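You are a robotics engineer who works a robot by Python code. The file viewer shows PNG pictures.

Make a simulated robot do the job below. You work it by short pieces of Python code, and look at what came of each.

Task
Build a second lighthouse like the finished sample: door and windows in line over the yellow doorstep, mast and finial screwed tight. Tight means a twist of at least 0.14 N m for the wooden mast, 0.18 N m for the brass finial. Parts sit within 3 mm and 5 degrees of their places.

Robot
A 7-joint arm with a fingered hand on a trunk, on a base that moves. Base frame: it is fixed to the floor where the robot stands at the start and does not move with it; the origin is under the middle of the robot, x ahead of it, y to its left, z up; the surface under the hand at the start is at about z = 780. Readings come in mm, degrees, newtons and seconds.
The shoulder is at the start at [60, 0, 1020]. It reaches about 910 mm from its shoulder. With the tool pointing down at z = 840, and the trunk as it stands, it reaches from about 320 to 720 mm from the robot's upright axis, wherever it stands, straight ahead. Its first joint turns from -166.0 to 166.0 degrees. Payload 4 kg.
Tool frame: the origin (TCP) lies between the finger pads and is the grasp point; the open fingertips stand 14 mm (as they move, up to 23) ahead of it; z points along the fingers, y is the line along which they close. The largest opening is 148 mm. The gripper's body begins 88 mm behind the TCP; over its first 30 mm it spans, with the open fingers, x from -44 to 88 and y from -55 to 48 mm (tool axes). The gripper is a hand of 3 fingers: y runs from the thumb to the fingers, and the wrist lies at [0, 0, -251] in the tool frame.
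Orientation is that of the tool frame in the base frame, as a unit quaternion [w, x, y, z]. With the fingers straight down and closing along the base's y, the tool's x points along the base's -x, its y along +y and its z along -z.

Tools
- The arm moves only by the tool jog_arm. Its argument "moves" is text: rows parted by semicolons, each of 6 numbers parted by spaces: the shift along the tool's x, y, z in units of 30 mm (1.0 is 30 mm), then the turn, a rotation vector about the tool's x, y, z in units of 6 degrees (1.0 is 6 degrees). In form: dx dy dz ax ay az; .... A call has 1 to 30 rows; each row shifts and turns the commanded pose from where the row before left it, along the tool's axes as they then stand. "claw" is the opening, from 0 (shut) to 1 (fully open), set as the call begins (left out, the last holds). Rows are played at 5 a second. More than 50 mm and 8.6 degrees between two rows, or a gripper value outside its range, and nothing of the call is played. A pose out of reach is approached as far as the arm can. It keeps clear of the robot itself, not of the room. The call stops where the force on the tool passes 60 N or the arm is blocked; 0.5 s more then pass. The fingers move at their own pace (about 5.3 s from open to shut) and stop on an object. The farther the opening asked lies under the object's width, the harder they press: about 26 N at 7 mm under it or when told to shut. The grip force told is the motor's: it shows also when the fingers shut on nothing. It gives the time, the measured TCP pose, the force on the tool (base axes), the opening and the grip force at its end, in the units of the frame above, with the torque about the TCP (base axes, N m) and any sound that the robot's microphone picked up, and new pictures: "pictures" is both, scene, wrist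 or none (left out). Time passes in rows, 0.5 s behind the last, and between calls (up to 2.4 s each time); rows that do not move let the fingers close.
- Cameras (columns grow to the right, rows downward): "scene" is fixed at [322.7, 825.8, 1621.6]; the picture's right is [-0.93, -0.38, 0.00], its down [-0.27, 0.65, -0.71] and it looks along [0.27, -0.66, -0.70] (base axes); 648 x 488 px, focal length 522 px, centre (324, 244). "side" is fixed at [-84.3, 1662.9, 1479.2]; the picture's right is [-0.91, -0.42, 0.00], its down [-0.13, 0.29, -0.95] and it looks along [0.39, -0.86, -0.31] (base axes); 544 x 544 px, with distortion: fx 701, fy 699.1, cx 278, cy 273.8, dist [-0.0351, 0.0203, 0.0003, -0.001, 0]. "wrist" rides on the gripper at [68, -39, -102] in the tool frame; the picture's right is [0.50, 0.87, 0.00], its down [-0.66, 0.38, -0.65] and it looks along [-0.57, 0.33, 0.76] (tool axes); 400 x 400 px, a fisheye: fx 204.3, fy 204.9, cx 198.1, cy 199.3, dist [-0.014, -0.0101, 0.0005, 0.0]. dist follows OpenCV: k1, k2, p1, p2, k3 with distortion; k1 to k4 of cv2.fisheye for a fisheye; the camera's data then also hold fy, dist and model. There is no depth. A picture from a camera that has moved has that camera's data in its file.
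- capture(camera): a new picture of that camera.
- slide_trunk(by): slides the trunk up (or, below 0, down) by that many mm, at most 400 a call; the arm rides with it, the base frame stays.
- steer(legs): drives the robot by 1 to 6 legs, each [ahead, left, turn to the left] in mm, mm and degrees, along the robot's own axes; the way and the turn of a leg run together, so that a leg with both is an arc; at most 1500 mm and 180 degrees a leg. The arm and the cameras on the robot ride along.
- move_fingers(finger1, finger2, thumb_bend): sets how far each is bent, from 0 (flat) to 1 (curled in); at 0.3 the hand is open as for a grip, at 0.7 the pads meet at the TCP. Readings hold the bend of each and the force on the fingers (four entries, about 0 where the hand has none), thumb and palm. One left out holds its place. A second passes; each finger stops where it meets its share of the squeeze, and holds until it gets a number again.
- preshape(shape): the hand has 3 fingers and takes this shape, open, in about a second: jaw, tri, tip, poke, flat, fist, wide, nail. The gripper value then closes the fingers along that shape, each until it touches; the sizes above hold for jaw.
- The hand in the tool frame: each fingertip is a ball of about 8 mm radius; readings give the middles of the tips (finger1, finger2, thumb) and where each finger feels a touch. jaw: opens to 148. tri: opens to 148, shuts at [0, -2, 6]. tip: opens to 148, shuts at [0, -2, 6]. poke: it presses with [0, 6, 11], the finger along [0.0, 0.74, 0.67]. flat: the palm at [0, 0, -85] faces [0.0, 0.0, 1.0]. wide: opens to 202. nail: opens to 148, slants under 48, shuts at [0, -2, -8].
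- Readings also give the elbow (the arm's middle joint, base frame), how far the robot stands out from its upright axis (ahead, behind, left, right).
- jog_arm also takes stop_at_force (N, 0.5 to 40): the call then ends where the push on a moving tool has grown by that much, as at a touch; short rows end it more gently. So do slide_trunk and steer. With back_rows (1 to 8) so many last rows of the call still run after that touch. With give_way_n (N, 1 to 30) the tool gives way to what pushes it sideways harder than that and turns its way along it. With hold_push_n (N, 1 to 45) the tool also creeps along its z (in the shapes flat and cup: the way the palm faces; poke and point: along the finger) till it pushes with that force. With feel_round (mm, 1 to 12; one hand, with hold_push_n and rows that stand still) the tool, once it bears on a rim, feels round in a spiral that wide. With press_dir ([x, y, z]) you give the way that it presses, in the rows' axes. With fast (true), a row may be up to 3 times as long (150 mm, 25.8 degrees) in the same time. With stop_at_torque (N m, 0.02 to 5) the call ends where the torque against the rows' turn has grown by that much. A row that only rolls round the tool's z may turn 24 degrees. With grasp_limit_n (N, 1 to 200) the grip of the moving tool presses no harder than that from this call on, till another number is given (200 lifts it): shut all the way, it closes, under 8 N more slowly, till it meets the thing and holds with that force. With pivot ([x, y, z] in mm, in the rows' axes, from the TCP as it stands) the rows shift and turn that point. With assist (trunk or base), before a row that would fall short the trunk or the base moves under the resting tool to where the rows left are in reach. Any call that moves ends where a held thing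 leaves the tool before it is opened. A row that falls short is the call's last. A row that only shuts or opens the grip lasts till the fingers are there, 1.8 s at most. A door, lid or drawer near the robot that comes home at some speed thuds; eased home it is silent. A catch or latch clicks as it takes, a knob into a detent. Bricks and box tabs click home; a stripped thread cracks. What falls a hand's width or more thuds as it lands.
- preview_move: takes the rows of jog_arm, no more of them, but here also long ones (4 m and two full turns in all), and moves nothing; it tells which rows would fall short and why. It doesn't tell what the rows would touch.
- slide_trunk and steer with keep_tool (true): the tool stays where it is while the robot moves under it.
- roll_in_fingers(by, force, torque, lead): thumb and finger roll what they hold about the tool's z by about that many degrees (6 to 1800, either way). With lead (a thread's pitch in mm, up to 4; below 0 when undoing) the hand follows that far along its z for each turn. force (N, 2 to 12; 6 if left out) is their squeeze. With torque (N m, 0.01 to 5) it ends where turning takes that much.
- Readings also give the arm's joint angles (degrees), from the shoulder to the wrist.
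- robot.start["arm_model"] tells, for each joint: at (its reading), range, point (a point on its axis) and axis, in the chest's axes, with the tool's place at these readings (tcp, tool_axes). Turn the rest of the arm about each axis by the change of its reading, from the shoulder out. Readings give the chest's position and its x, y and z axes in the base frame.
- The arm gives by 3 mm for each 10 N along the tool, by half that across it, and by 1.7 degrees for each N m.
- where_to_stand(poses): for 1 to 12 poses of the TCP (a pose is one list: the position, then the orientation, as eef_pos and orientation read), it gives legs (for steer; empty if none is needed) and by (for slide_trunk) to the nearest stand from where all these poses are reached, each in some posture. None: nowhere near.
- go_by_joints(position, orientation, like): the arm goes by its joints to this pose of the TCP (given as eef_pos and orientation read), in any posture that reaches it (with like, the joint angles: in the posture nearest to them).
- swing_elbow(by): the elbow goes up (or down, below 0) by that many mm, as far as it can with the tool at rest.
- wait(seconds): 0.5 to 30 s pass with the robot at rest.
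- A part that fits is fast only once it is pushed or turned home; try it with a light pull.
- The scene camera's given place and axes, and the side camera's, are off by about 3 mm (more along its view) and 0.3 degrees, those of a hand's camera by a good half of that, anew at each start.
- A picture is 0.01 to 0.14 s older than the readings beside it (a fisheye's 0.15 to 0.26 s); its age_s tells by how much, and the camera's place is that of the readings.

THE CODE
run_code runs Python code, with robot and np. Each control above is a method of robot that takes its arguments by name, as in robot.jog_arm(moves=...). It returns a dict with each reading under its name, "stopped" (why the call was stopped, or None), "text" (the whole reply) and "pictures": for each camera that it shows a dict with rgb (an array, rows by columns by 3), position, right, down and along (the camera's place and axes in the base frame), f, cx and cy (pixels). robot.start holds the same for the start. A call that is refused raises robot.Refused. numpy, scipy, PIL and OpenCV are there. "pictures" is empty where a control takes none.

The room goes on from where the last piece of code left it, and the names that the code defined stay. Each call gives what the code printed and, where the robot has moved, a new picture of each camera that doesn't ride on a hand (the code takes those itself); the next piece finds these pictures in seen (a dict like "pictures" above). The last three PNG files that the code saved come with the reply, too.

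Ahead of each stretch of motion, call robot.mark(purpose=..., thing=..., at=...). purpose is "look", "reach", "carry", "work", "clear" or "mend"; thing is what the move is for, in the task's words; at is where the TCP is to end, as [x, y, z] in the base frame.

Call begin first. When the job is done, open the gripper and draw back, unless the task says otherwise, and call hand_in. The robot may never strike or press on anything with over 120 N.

Request:
begin()

```text
The code runs in /workdir/runs/start0.
time_s: 0.0
eef_pos: [339.2, -101.5, 1023.3]
orientation: [0.0, 0.0, 1.0, 0.0]
ft_force: [0.1, -0.1, 0.4]
torque: [0.01, -0.02, -0.02]
opening: 147.9
finger_force: 0.0
shape: jaw
bend: [0.3, 0.3, 0.3]
finger forces: [0.0, 0.0, 0.0, 0.0, 0.1, 0.0]
fingertips: [[71.7, 41.1, 6.0], [-70.6, 40.8, 6.0], [0.1, -81.4, 6.2]]
joint angles: [-4.3, -10.0, -21.3, 120.4, -3.9, 69.0, -105.3]
elbow: [36.0, -14.9, 1356.8]
trunk travel left (down, up): [-455.0, 135.0]
robot x, y, heading: [-0.1, 2.0, 0.2]
stands out: [422.0, 285.0, 328.0, 261.0]
chest position: [-0.0, -0.4, 1020.6]
chest axes: [[1.0, 0.0, 0.0], [0.0, 1.0, 0.0], [0.0, 0.0, 1.0]]
at 0 s; pictures: scene, side
```

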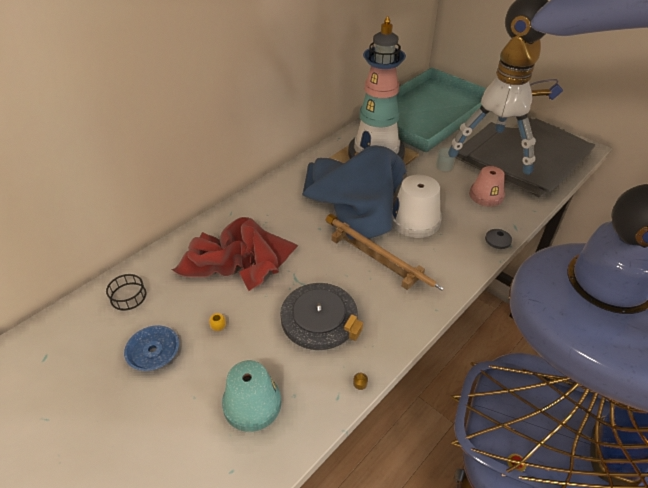

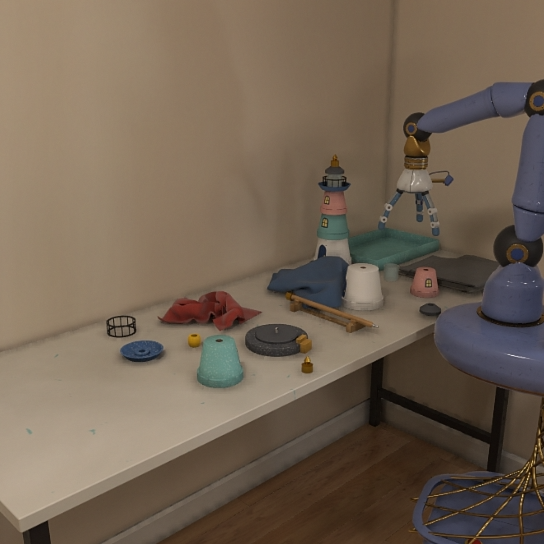

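```python
import cv2, numpy as np
from PIL import Image
print(robot.start.keys())
print(robot.start['arm_model'])
print(robot.start['text'])
P={}
for c in ['scene','side','wrist']:
    r=robot.capture(camera=c)
    P[c]=r['pictures'][c]
    print(c,{k:v for k,v in P[c].items() if k!='rgb'})
def crop(p,box,s,name):
    im=Image.fromarray(np.asarray(p['rgb'] if isinstance(p,dict) else p).astype(np.uint8)).crop(box)
    im=im.resize((int(im.width*s),int(im.height*s)),Image.BICUBIC); im.save(name)
crop(P['scene'],(300,0,560,270),4,'a.png')
crop(P['scene'],(90,190,460,450),3,'b.png')
crop(P['wrist'],(0,0,400,400),2.5,'c.png')
```

```text
dict_keys(['stopped', 'text', 'time_s', 'eef_pos', 'orientation', 'ft_force', 'torque', 'opening', 'finger_force', 'shape', 'bend', 'finger forces', 'fingertips', 'joint angles', 'elbow', 'trunk travel left (down, up)', 'robot x, y, heading', 'stands out', 'chest position', 'chest axes', 'pictures', 'arm_model'])
{'at': [-4.34, -9.98, -21.31, 120.39, -3.87, 68.96, -105.29], 'range': [[-164.0, 164.0], [-84.0, 118.0], [-147.0, 147.0], [2.0, 147.0], [-164.0, 164.0], [-115.0, 115.0], [-172.0, 172.0]], 'point': [[60.0, 0.0, -161.7], [60.0, 0.0, 0.2], [42.6, -1.4, 99.6], [36.3, -15.2, 337.6], [141.4, -46.5, 334.4], [339.4, -100.6, 255.5], [339.4, -100.6, 185.5]], 'axis': [[0.0, 0.0, -1.0], [-0.0757, 0.9971, 0.0], [-0.1728, -0.0132, 0.9849], [0.2864, 0.956, 0.063], [0.9003, -0.246, -0.359], [0.2636, 0.9646, 0.0], [0.0, 0.0, -1.0]], 'slides': [False, False, False, False, False, False, False], 'tcp': [339.4, -100.6, 4.8], 'tool_axes': [[-1.0, 0.0, 0.0], [0.0, 1.0, 0.0], [0.0, 0.0, -1.0]]}
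time_s: 0.0
eef_pos: [339.2, -101.5, 1023.3]
orientation: [0.0, 0.0, 1.0, 0.0]
ft_force: [0.1, -0.1, 0.4]
torque: [0.01, -0.02, -0.02]
opening: 147.9
finger_force: 0.0
shape: jaw
bend: [0.3, 0.3, 0.3]
finger forces: [0.0, 0.0, 0.0, 0.0, 0.1, 0.0]
fingertips: [[71.7, 41.1, 6.0], [-70.6, 40.8, 6.0], [0.1, -81.4, 6.2]]
joint angles: [-4.3, -10.0, -21.3, 120.4, -3.9, 69.0, -105.3]
elbow: [36.0, -14.9, 1356.8]
trunk travel left (down, up): [-455.0, 135.0]
robot x, y, heading: [-0.1, 2.0, 0.2]
stands out: [422.0, 285.0, 328.0, 261.0]
chest position: [-0.0, -0.4, 1020.6]
chest axes: [[1.0, 0.0, 0.0], [0.0, 1.0, 0.0], [0.0, 0.0, 1.0]]
scene {'position': array([ 322.7,  825.8, 1621.6]), 'right': array([-0.9258, -0.3781,  0.    ]), 'down': array([-0.2663,  0.6521, -0.7099]), 'along': array([ 0.2684, -0.6572, -0.7043]), 'f': 522.5, 'cx': 324.0, 'cy': 244.0, 'age_s': 0.117}
side {'position': array([ -84.3, 1662.9, 1479.2]), 'right': array([-0.9096, -0.4155,  0.    ]), 'down': array([-0.1304,  0.2855, -0.9495]), 'along': array([ 0.3945, -0.8636, -0.3139]), 'f': 701.0, 'cx': 278.0, 'cy': 273.8, 'fy': 699.1, 'dist': array([-0.0351,  0.0203,  0.0003, -0.001 ,  0.    ]), 'model': 'radial', 'age_s': 0.114}
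wrist {'position': array([ 271.5, -139.4, 1127.4]), 'right': array([-0.4984,  0.8669,  0.0033]), 'down': array([0.6568, 0.375 , 0.6543]), 'along': array([ 0.5659,  0.3283, -0.7563]), 'f': 204.3, 'cx': 198.1, 'cy': 199.3, 'fy': 204.9, 'dist': array([-0.014 , -0.0101,  0.0005,  0.    ]), 'model': 'fisheye', 'age_s': 0.21}
at 0 s; pictures: a.png, b.png, c.png
```

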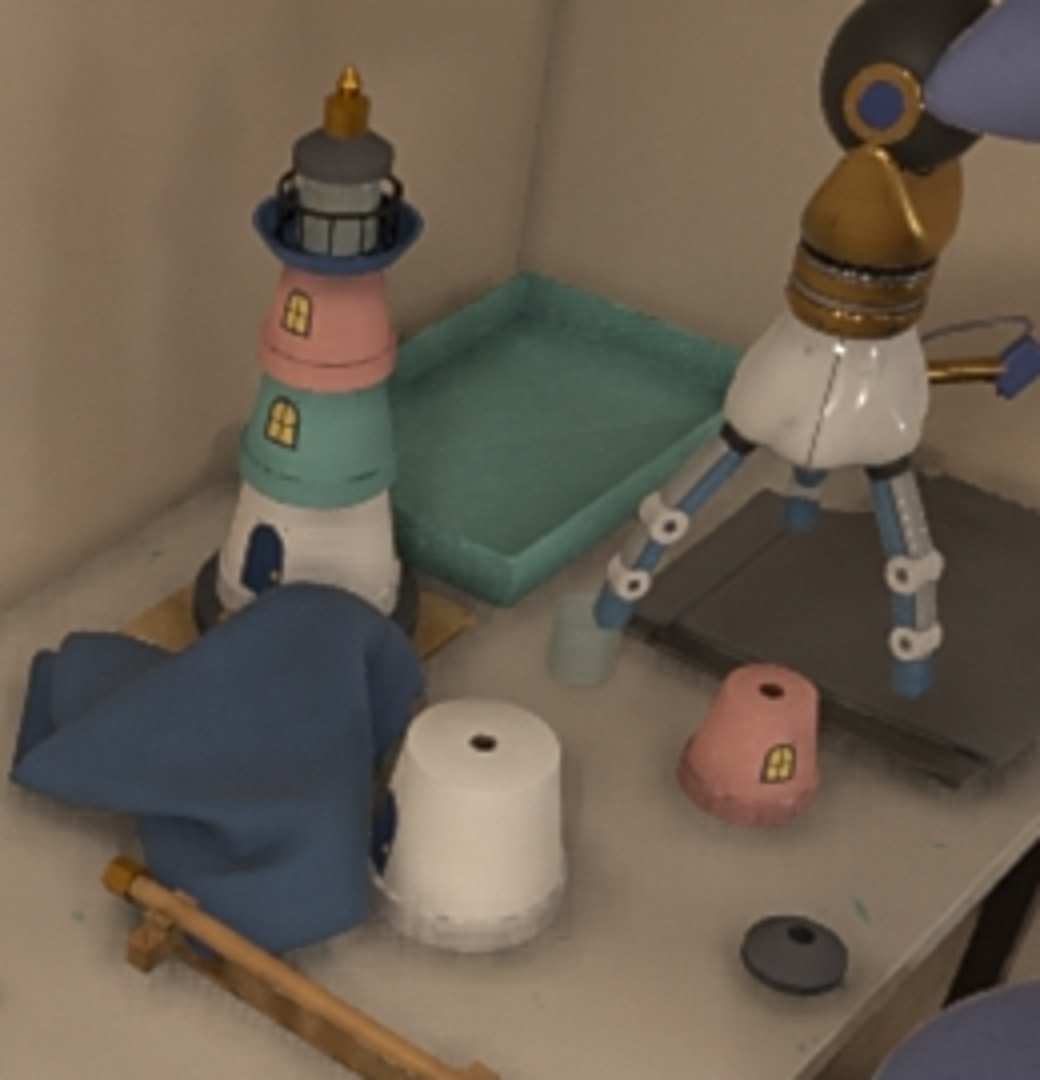

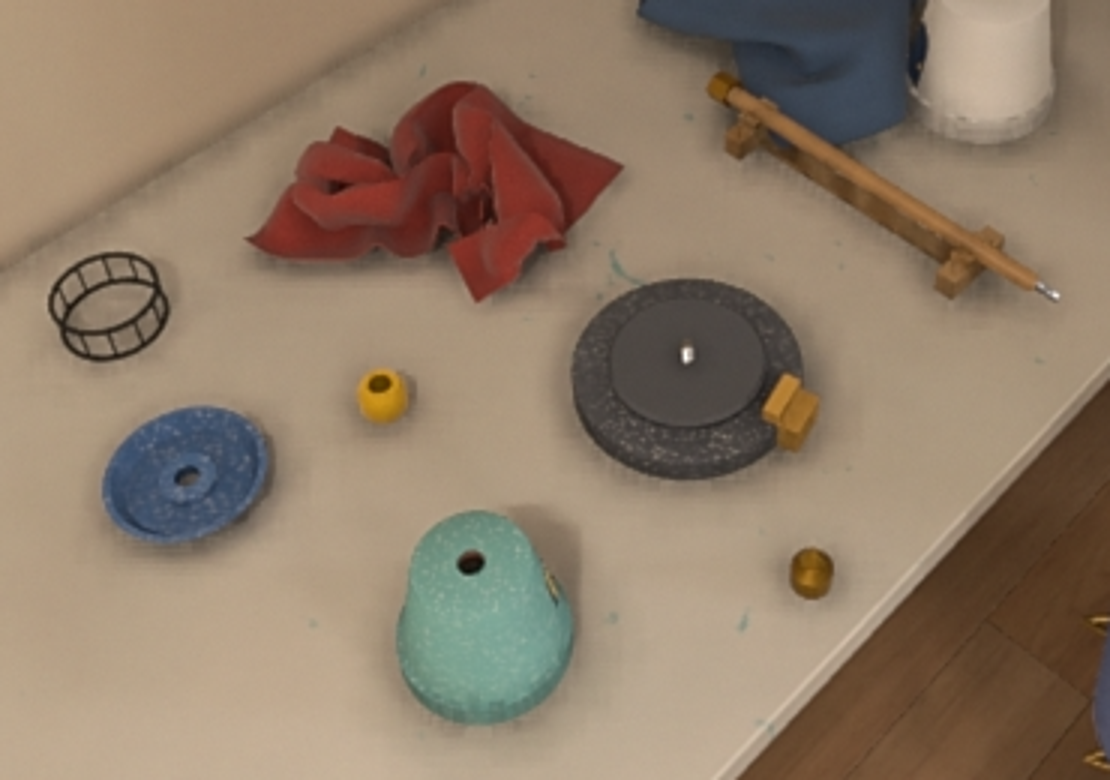

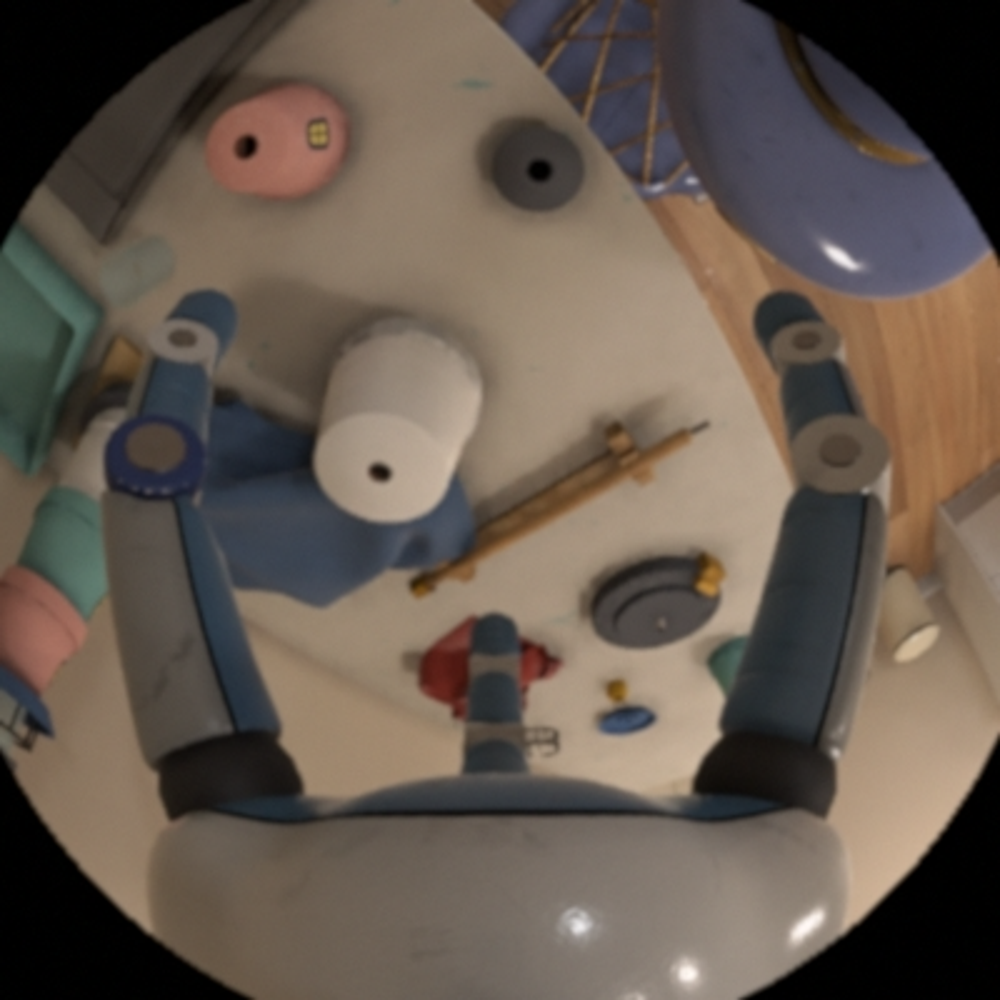

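```python
from scipy.spatial.transform import Rotation as Rot
from scipy.optimize import least_squares
def avgcap(c,n=8):
    ims=[]
    for i in range(n):
        p=robot.capture(camera=c)['pictures'][c]; ims.append(p['rgb'].astype(float))
    p=dict(p); p['rgb']=np.mean(ims,0); p['sd']=np.std(ims,0).mean()
    return p
def camR(p):
    R=np.array([p['right'],p['down'],p['along']],float)
    u,s,vt=np.linalg.svd(R); return u@vt
def proj(p,X):
    X=np.atleast_2d(np.array(X,float)); c=(X-p['position'])@camR(p).T
    fx=p['f']; fy=p.get('fy',fx); m=p.get('model')
    if m=='fisheye':
        r=np.hypot(c[:,0],c[:,1]); th=np.arctan2(r,c[:,2]); k=p['dist']
        td=th*(1+k[0]*th**2+k[1]*th**4+k[2]*th**6+k[3]*th**8)
        x=c[:,0]/np.maximum(r,1e-9)*td; y=c[:,1]/np.maximum(r,1e-9)*td
    else:
        x=c[:,0]/c[:,2]; y=c[:,1]/c[:,2]
        if m=='radial':
            k1,k2,p1,p2,k3=p['dist']; r2=x*x+y*y; d=1+k1*r2+k2*r2**2+k3*r2**3
            x,y=x*d+2*p1*x*y+p2*(r2+2*x*x), y*d+p1*(r2+2*y*y)+2*p2*x*y
    return np.stack([fx*x+p['cx'],fy*y+p['cy']],1)
def ray(p,uv):
    fx=p['f']; fy=p.get('fy',fx); m=p.get('model')
    x=(uv[0]-p['cx'])/fx; y=(uv[1]-p['cy'])/fy
    if m=='fisheye':
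        td=np.hypot(x,y); th=td; k=p['dist']
        for i in range(30): th=td/(1+k[0]*th**2+k[1]*th**4+k[2]*th**6+k[3]*th**8)
        d=np.array([np.sin(th)*x/td,np.sin(th)*y/td,np.cos(th)])
    else:
        if m=='radial':
            K=np.array([[fx,0,p['cx']],[0,fy,p['cy']],[0,0,1]])
            x,y=cv2.undistortPoints(np.array([[uv]],float),K,np.array(p['dist']))[0,0]
        d=np.array([x,y,1.]); d/=np.linalg.norm(d)
    return camR(p).T@d
def onz(p,uv,z):
    d=ray(p,uv); return p['position']+d*(z-p['position'][2])/d[2]
def tri(*obs):
    A=np.zeros((3,3)); b=np.zeros(3)
    for p,uv in obs:
        d=ray(p,uv); M=np.eye(3)-np.outer(d,d); A+=M; b+=M@p['position']
    X=np.linalg.solve(A,b)
    return X.round(1),[ (proj(p,X)[0]-uv).round(1) for p,uv in obs]
def view(p,box,s,name,pts=None,grid=10,gain=1.0,gamma=1.0):
    # pixel centre convention: pixel i spans [i-0.5,i+0.5]
    x0,y0,x1,y1=box
    a=np.clip(255*(np.clip(np.asarray(p['rgb'],float)[y0:y1,x0:x1]*gain,0,255)/255)**gamma,0,255).astype(np.uint8)
    im=cv2.resize(a,None,fx=s,fy=s,interpolation=cv2.INTER_CUBIC)
    if grid:
        for x in range((x0//grid+1)*grid,x1,grid):
            X=int((x-x0+.5)*s); cv2.line(im,(X,0),(X,8),(255,255,0),1); cv2.putText(im,str(x),(X-12,20),0,0.36,(255,255,0),1)
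            for y in range((y0//grid+1)*grid,y1,grid):
                cv2.circle(im,(X,int((y-y0+.5)*s)),1,(255,255,0),-1)
        for y in range((y0//grid+1)*grid,y1,grid):
            Y=int((y-y0+.5)*s); cv2.line(im,(0,Y),(8,Y),(255,255,0),1); cv2.putText(im,str(y),(10,Y+4),0,0.36,(255,255,0),1)
    if pts is not None:
        for u,v in proj(p,np.vstack(pts)):
            U,V=int(round((u-x0+.5)*s)),int(round((v-y0+.5)*s))
            if 0<=U<im.shape[1] and 0<=V<im.shape[0]: cv2.circle(im,(U,V),1,(255,0,255),-1)
    if name: Image.fromarray(im).save(name)
    return im
for c in P: P[c]=avgcap(c,10); print(P[c]['sd'])
P0=dict(P)
view(P['side'],(295,145,385,275),8,'a.png',gain=1.3)
view(P['scene'],(335,10,435,170),7,'b.png',gain=1.3)
view(P['side'],(230,250,450,390),5,'c.png',gain=1.3)
```

```text
0.7581364991267523
0.7065348197565455
3.113399302348947
at 0 s; pictures: a.png, b.png, c.png
```

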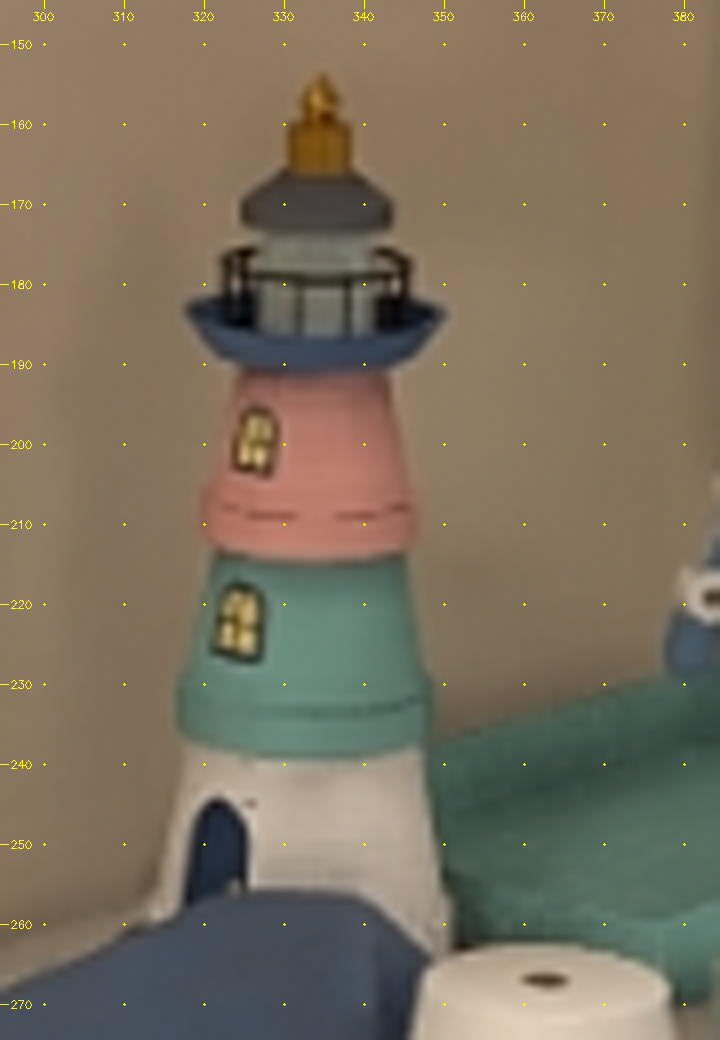

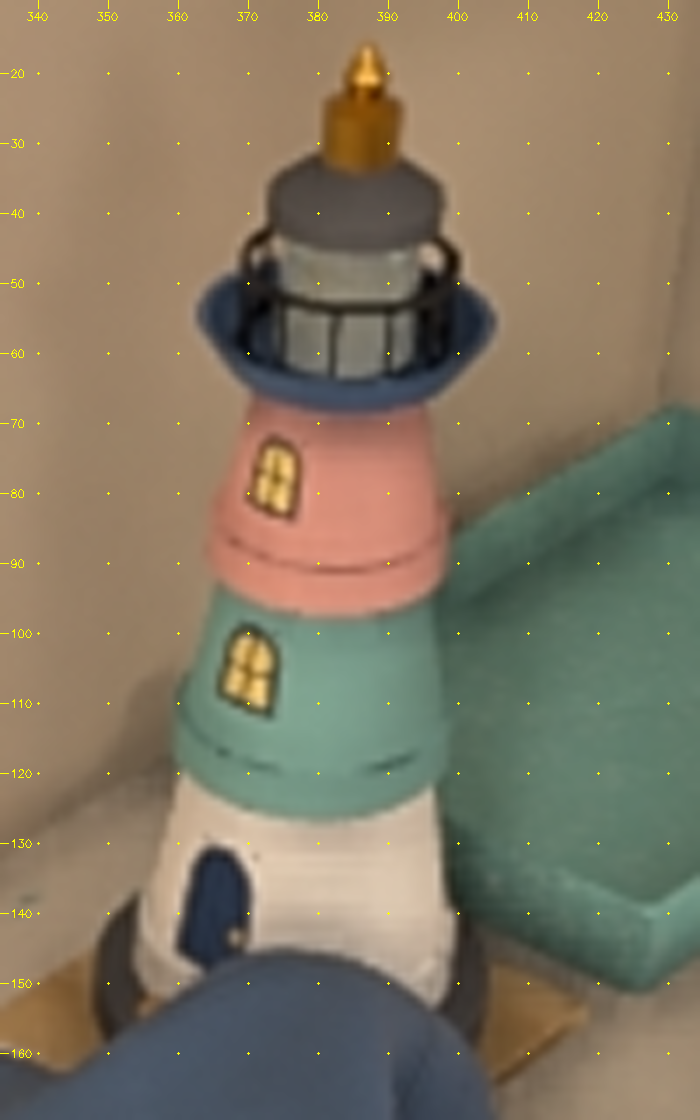

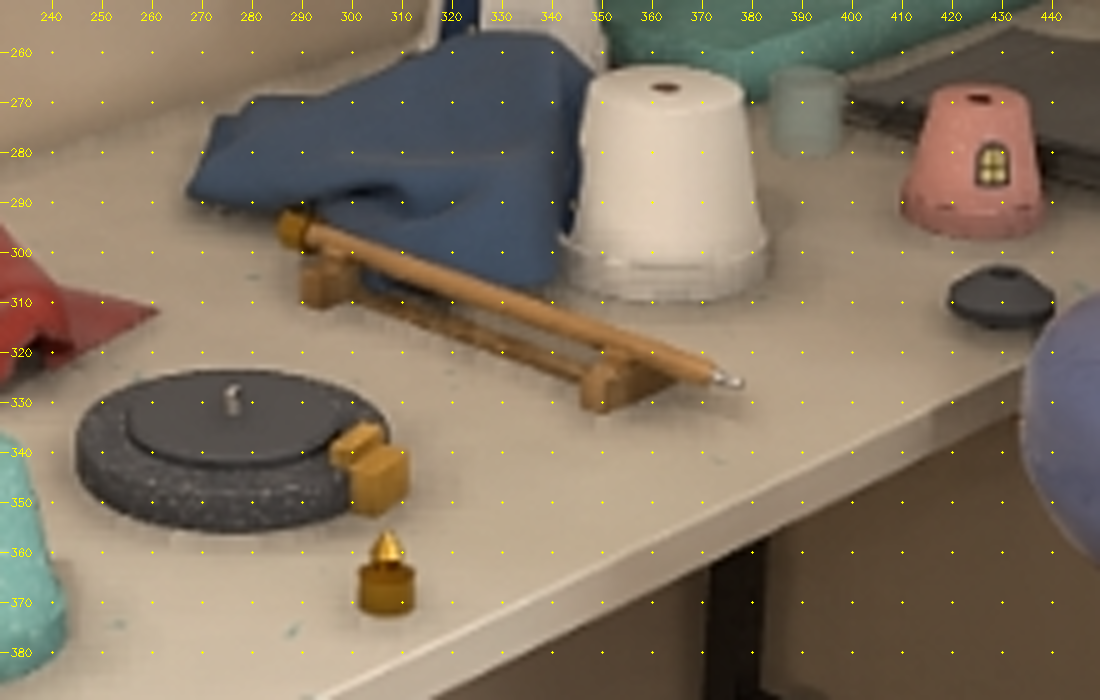

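```python
view(P['side'],(95,300,260,400),7,'a.png',gain=1.3)
view(P['scene'],(95,260,295,440),6,'b.png',gain=1.3)
view(P['scene'],(270,200,455,400),6,'c.png',gain=1.3)
```

```text
at 0 s; pictures: a.png, b.png, c.png
```

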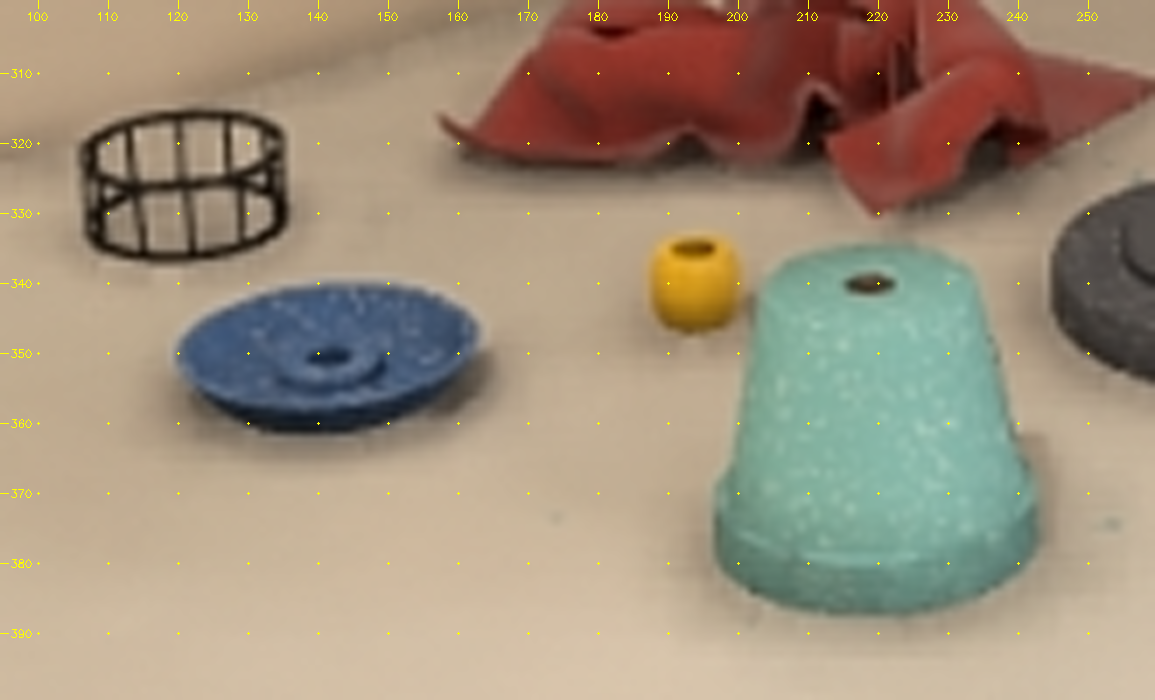

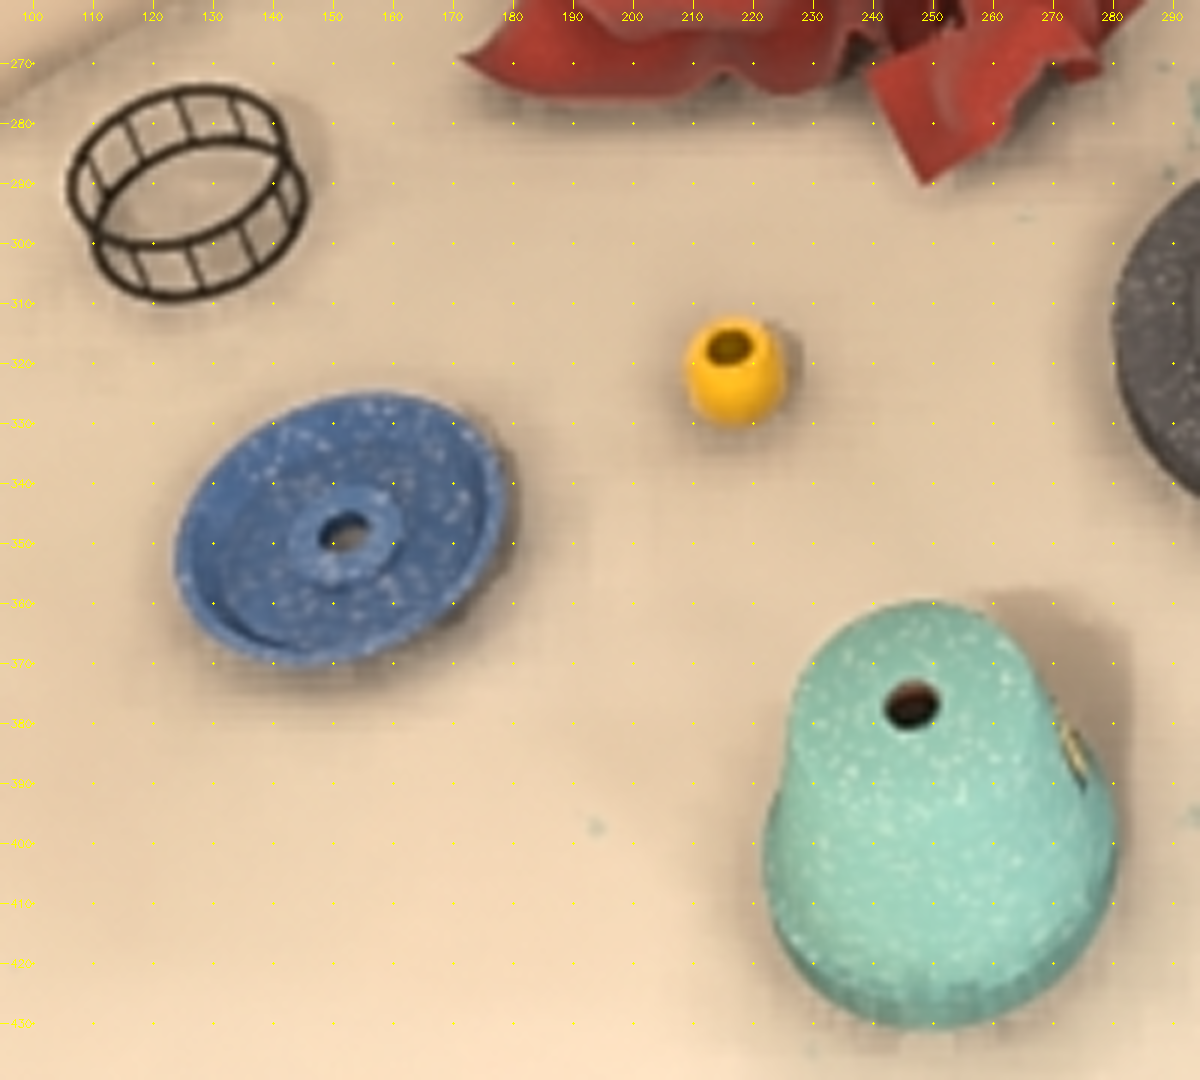

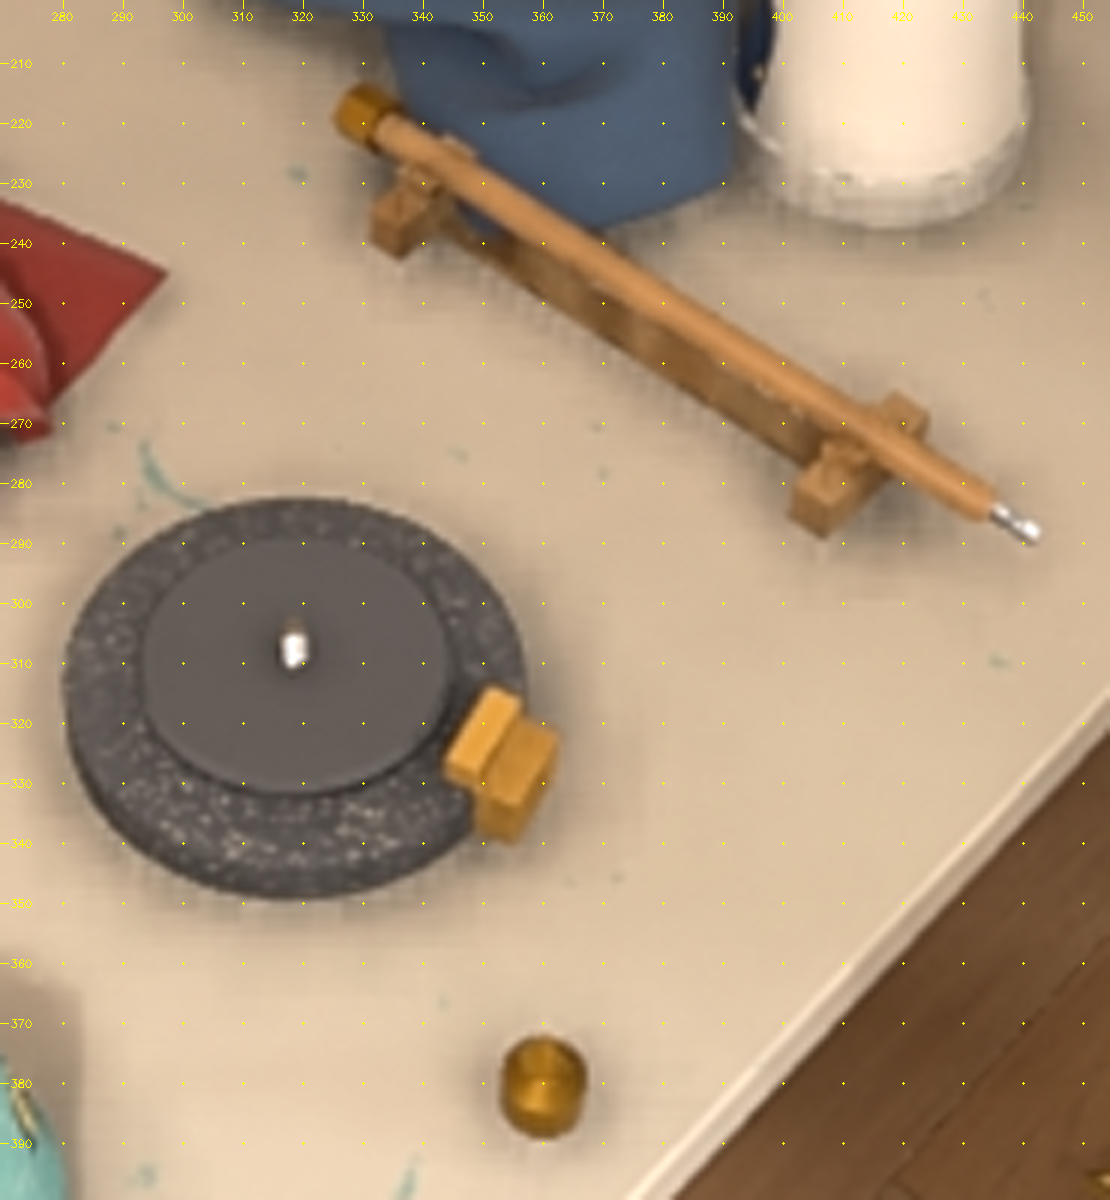

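```python
view(P['scene'],(380,135,530,260),7,'a.png',gain=1.3)
view(P['wrist'],(0,20,250,220),5,'b.png',gain=1.3)
view(P['wrist'],(150,150,320,320),6,'c.png',gain=1.3)
```

```text
at 0 s; pictures: a.png, b.png, c.png
```

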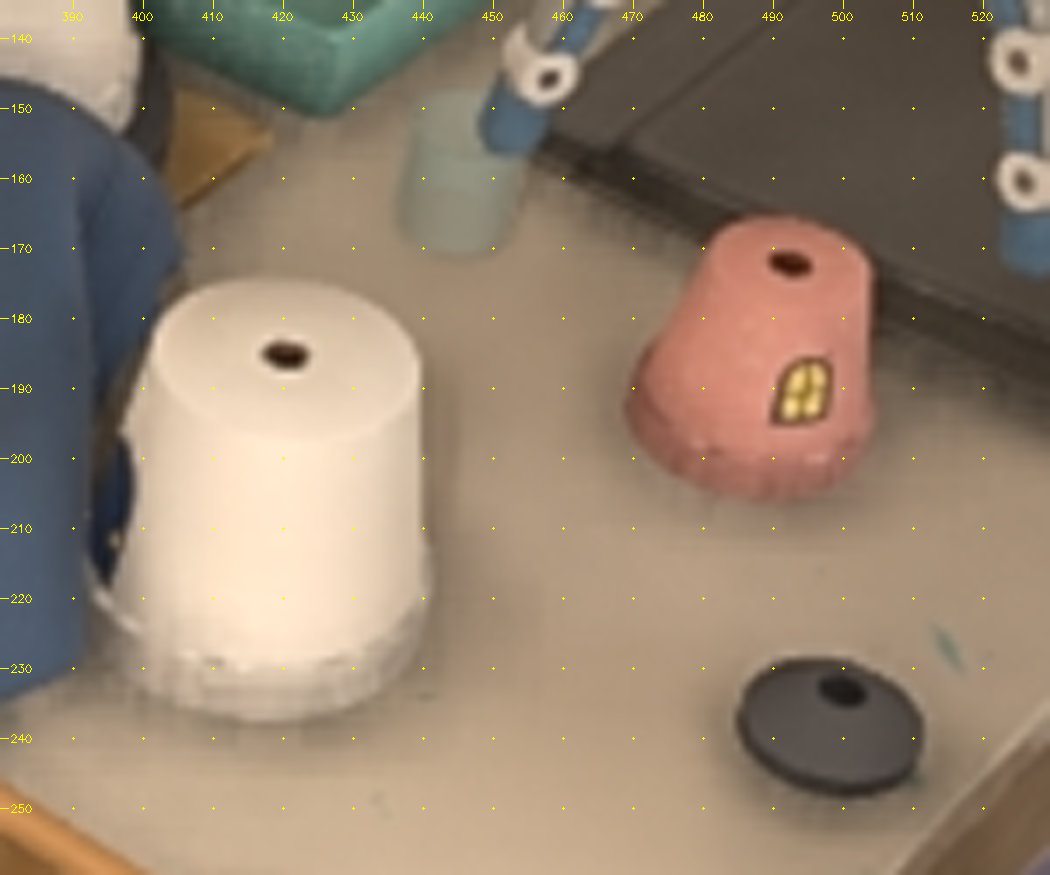

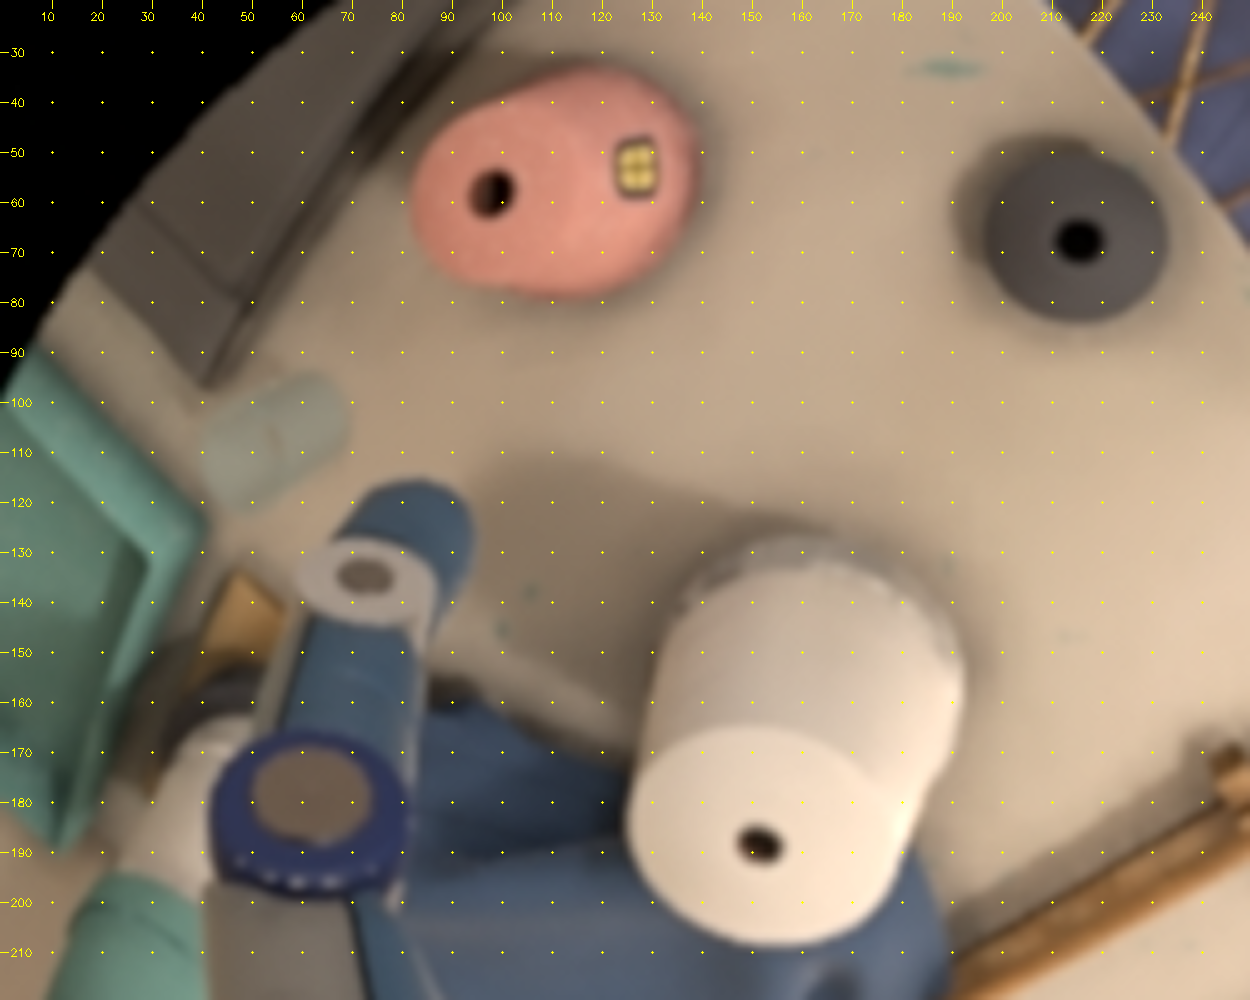

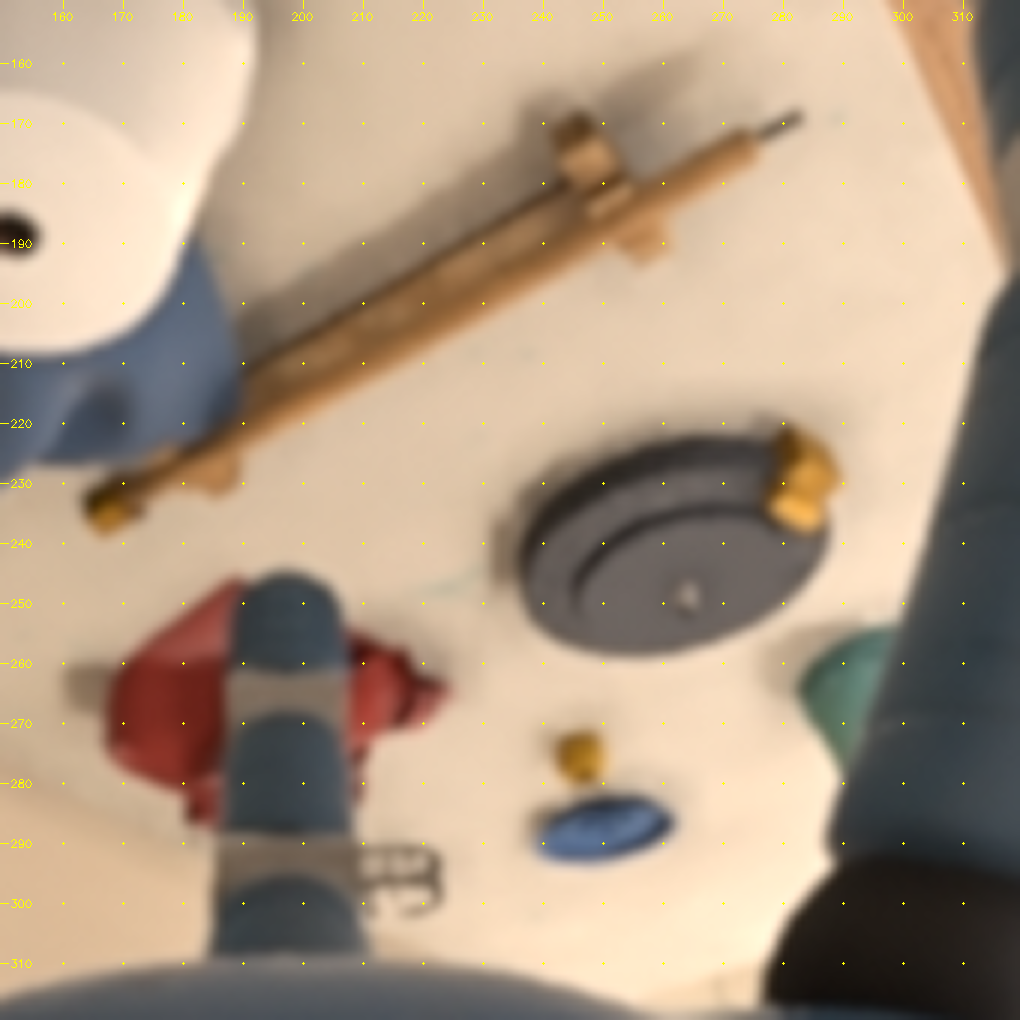

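```python
S,D,W=P0['scene'],P0['side'],P0['wrist']
obs={
'white':[(S,(420.4,185.3)),(D,(362.6,267.0)),(W,(151.5,188.5))],
'pink':[(S,(492.4,172.1)),(D,(425.4,269.2)),(W,(98.1,58.2))],
'roof':[(S,(499.9,233.2)),(D,(430.3,304.2)),(W,(215.5,67.7))],
'teal':[(S,(246.5,376.9)),(D,(218.8,340.1))],
'bead':[(S,(216.1,317.3)),(D,(193.6,335.0))],
'saucer':[(S,(152.0,348.0)),(D,(141.5,350.4))],
'stud':[(S,(318.3,304.3)),(D,(276.2,326.8)),(W,(264.3,250.5))],
'masttip':[(S,(442.2,288.6)),(D,(378,326.2)),(W,(283,169))],
'mastsh':[(S,(434.2,283.8)),(D,(371.6,324.2)),(W,(275.3,173.2))],
'mastfer':[(S,(330.8,219.2)),(D,(289,295.2)),(W,(168.2,234))],
'fintip':[(S,(360.2,375.0)),(D,(307,355.3))],
'sampletip':[(S,(387,15.5)),(D,(334.7,153.5))],
'pinkwin':[(S,(494.4,190.6)),(D,(428.1,282.6)),(W,(126.8,53.2))],
'stain':[(S,(514.8,226.8)),(W,(189,33.2))],
}
for k,o in obs.items(): print(k,*tri(*o))
for k,o in obs.items():
    if len(o)==3: print(k,tri(*o[:2])[0],tri(o[0],o[2])[0])
```

```text
white [ 468.8 -108.3  890.3] [array([1.1, 1.1]), array([-0.2,  0.1]), array([-1.4,  1.5])]
pink [ 327.9 -259.2  860.3] [array([1. , 1.5]), array([-0.4, -0.6]), array([-1.7,  0.9])]
roof [ 276.3 -107.5  812.7] [array([0.8, 1. ]), array([-0.7, -0.6]), array([-0.7, -0.2])]
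teal [608.3 456.  870.7] [array([ 0.8, -0. ]), array([-0.6, -0.1])]
bead [748.1 332.7 809.4] [array([0.6, 0. ]), array([-0.5, -0.1])]
saucer [830.9 431.1 793.9] [array([0.5, 0. ]), array([-0.4, -0.1])]
stud [571.1 240.3 824.9] [array([1.3, 0.4]), array([-0.3,  0.5]), array([-0.5,  0.9])]
masttip [359.2 100.1 812.5] [array([0.8, 0.6]), array([-0.7, -0.5]), array([-0.3, -0.2])]
mastsh [376.8  93.6 812.1] [array([1. , 0.8]), array([-0.3, -0.3]), array([-0.7,  0.4])]
mastfer [645.6  -9.8 811.8] [array([0.5, 0.6]), array([0.2, 0.5]), array([-0.7,  1.1])]
fintip [445.4 354.2 822.9] [array([ 1.2, -0.1]), array([-0.9,  0.1])]
sampletip [ 639.9 -328.4 1162.3] [array([ 0.9, -0.3]), array([-0.6,  0.2])]
pinkwin [ 312.  -231.6  830.2] [array([0.9, 1.2]), array([-0.6, -0.5]), array([-1.2,  0.4])]
stain [ 247.2 -168.5  792.7] [array([0.6, 0.1]), array([-0.5,  0.7])]
white [ 471.6 -115.4  887.7] [ 469.3 -108.3  889.9]
pink [ 330.6 -275.2  853.2] [ 328.1 -256.1  864.9]
roof [ 277.2 -117.6  807. ] [ 277.3 -106.8  815.5]
stud [572.  240.5 826.1] [571.8 240.9 823.7]
masttip [360.1  94.9 808.8] [360.  100.3 813.5]
mastsh [378.4  88.5 808.7] [377.1  93.6 812.9]
mastfer [646.7  -9.9 813.2] [645.7  -9.9 810.5]
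pinkwin [ 313.9 -245.   823.7] [ 312.6 -229.4  834.1]
at 0 s; pictures: none, as the robot has not moved
```

```python
a=view(S,(360,25,410,75),12,None,gain=1.8,grid=0)
b=view(D,(310,150,360,200),12,None,gain=1.8,grid=0)
Image.fromarray(np.hstack([a,b])).save('a.png')
a=view(S,(425,135,475,185),12,None,gain=1.8,grid=0)
b=view(D,(366,246,416,296),12,None,gain=1.8,grid=0)
Image.fromarray(np.hstack([a,b])).save('b.png')
view(W,(0,220,70,320),8,'c.png',gain=1.8)
print(np.round(S['rgb'][44:64,385]).astype(int))
for uv in [(380,398),(455,315),(296,487),(608,149)]: print(onz(S,uv,787))
```

```text
[[ 67  61  56]
 [ 68  62  56]
 [ 87  82  73]
 [102  96  85]
 [102  96  84]
 [104  98  85]
 [102  97  82]
 [108 101  87]
 [108 102  89]
 [ 57  52  42]
 [ 43  39  30]
 [ 94  90  81]
 [101  98  87]
 [100  96  85]
 [ 99  95  84]
 [ 98  94  84]
 [ 96  93  84]
 [ 96  93  85]
 [ 96  95  88]
 [ 89  90  87]]
[405.55194788 363.96238671 787.        ]
[322.80803509 134.4139604  787.        ]
[479.3498477 556.5912771 787.       ]
[  52.28900331 -597.81610346  787.        ]
at 0 s; pictures: a.png, b.png, c.png
```

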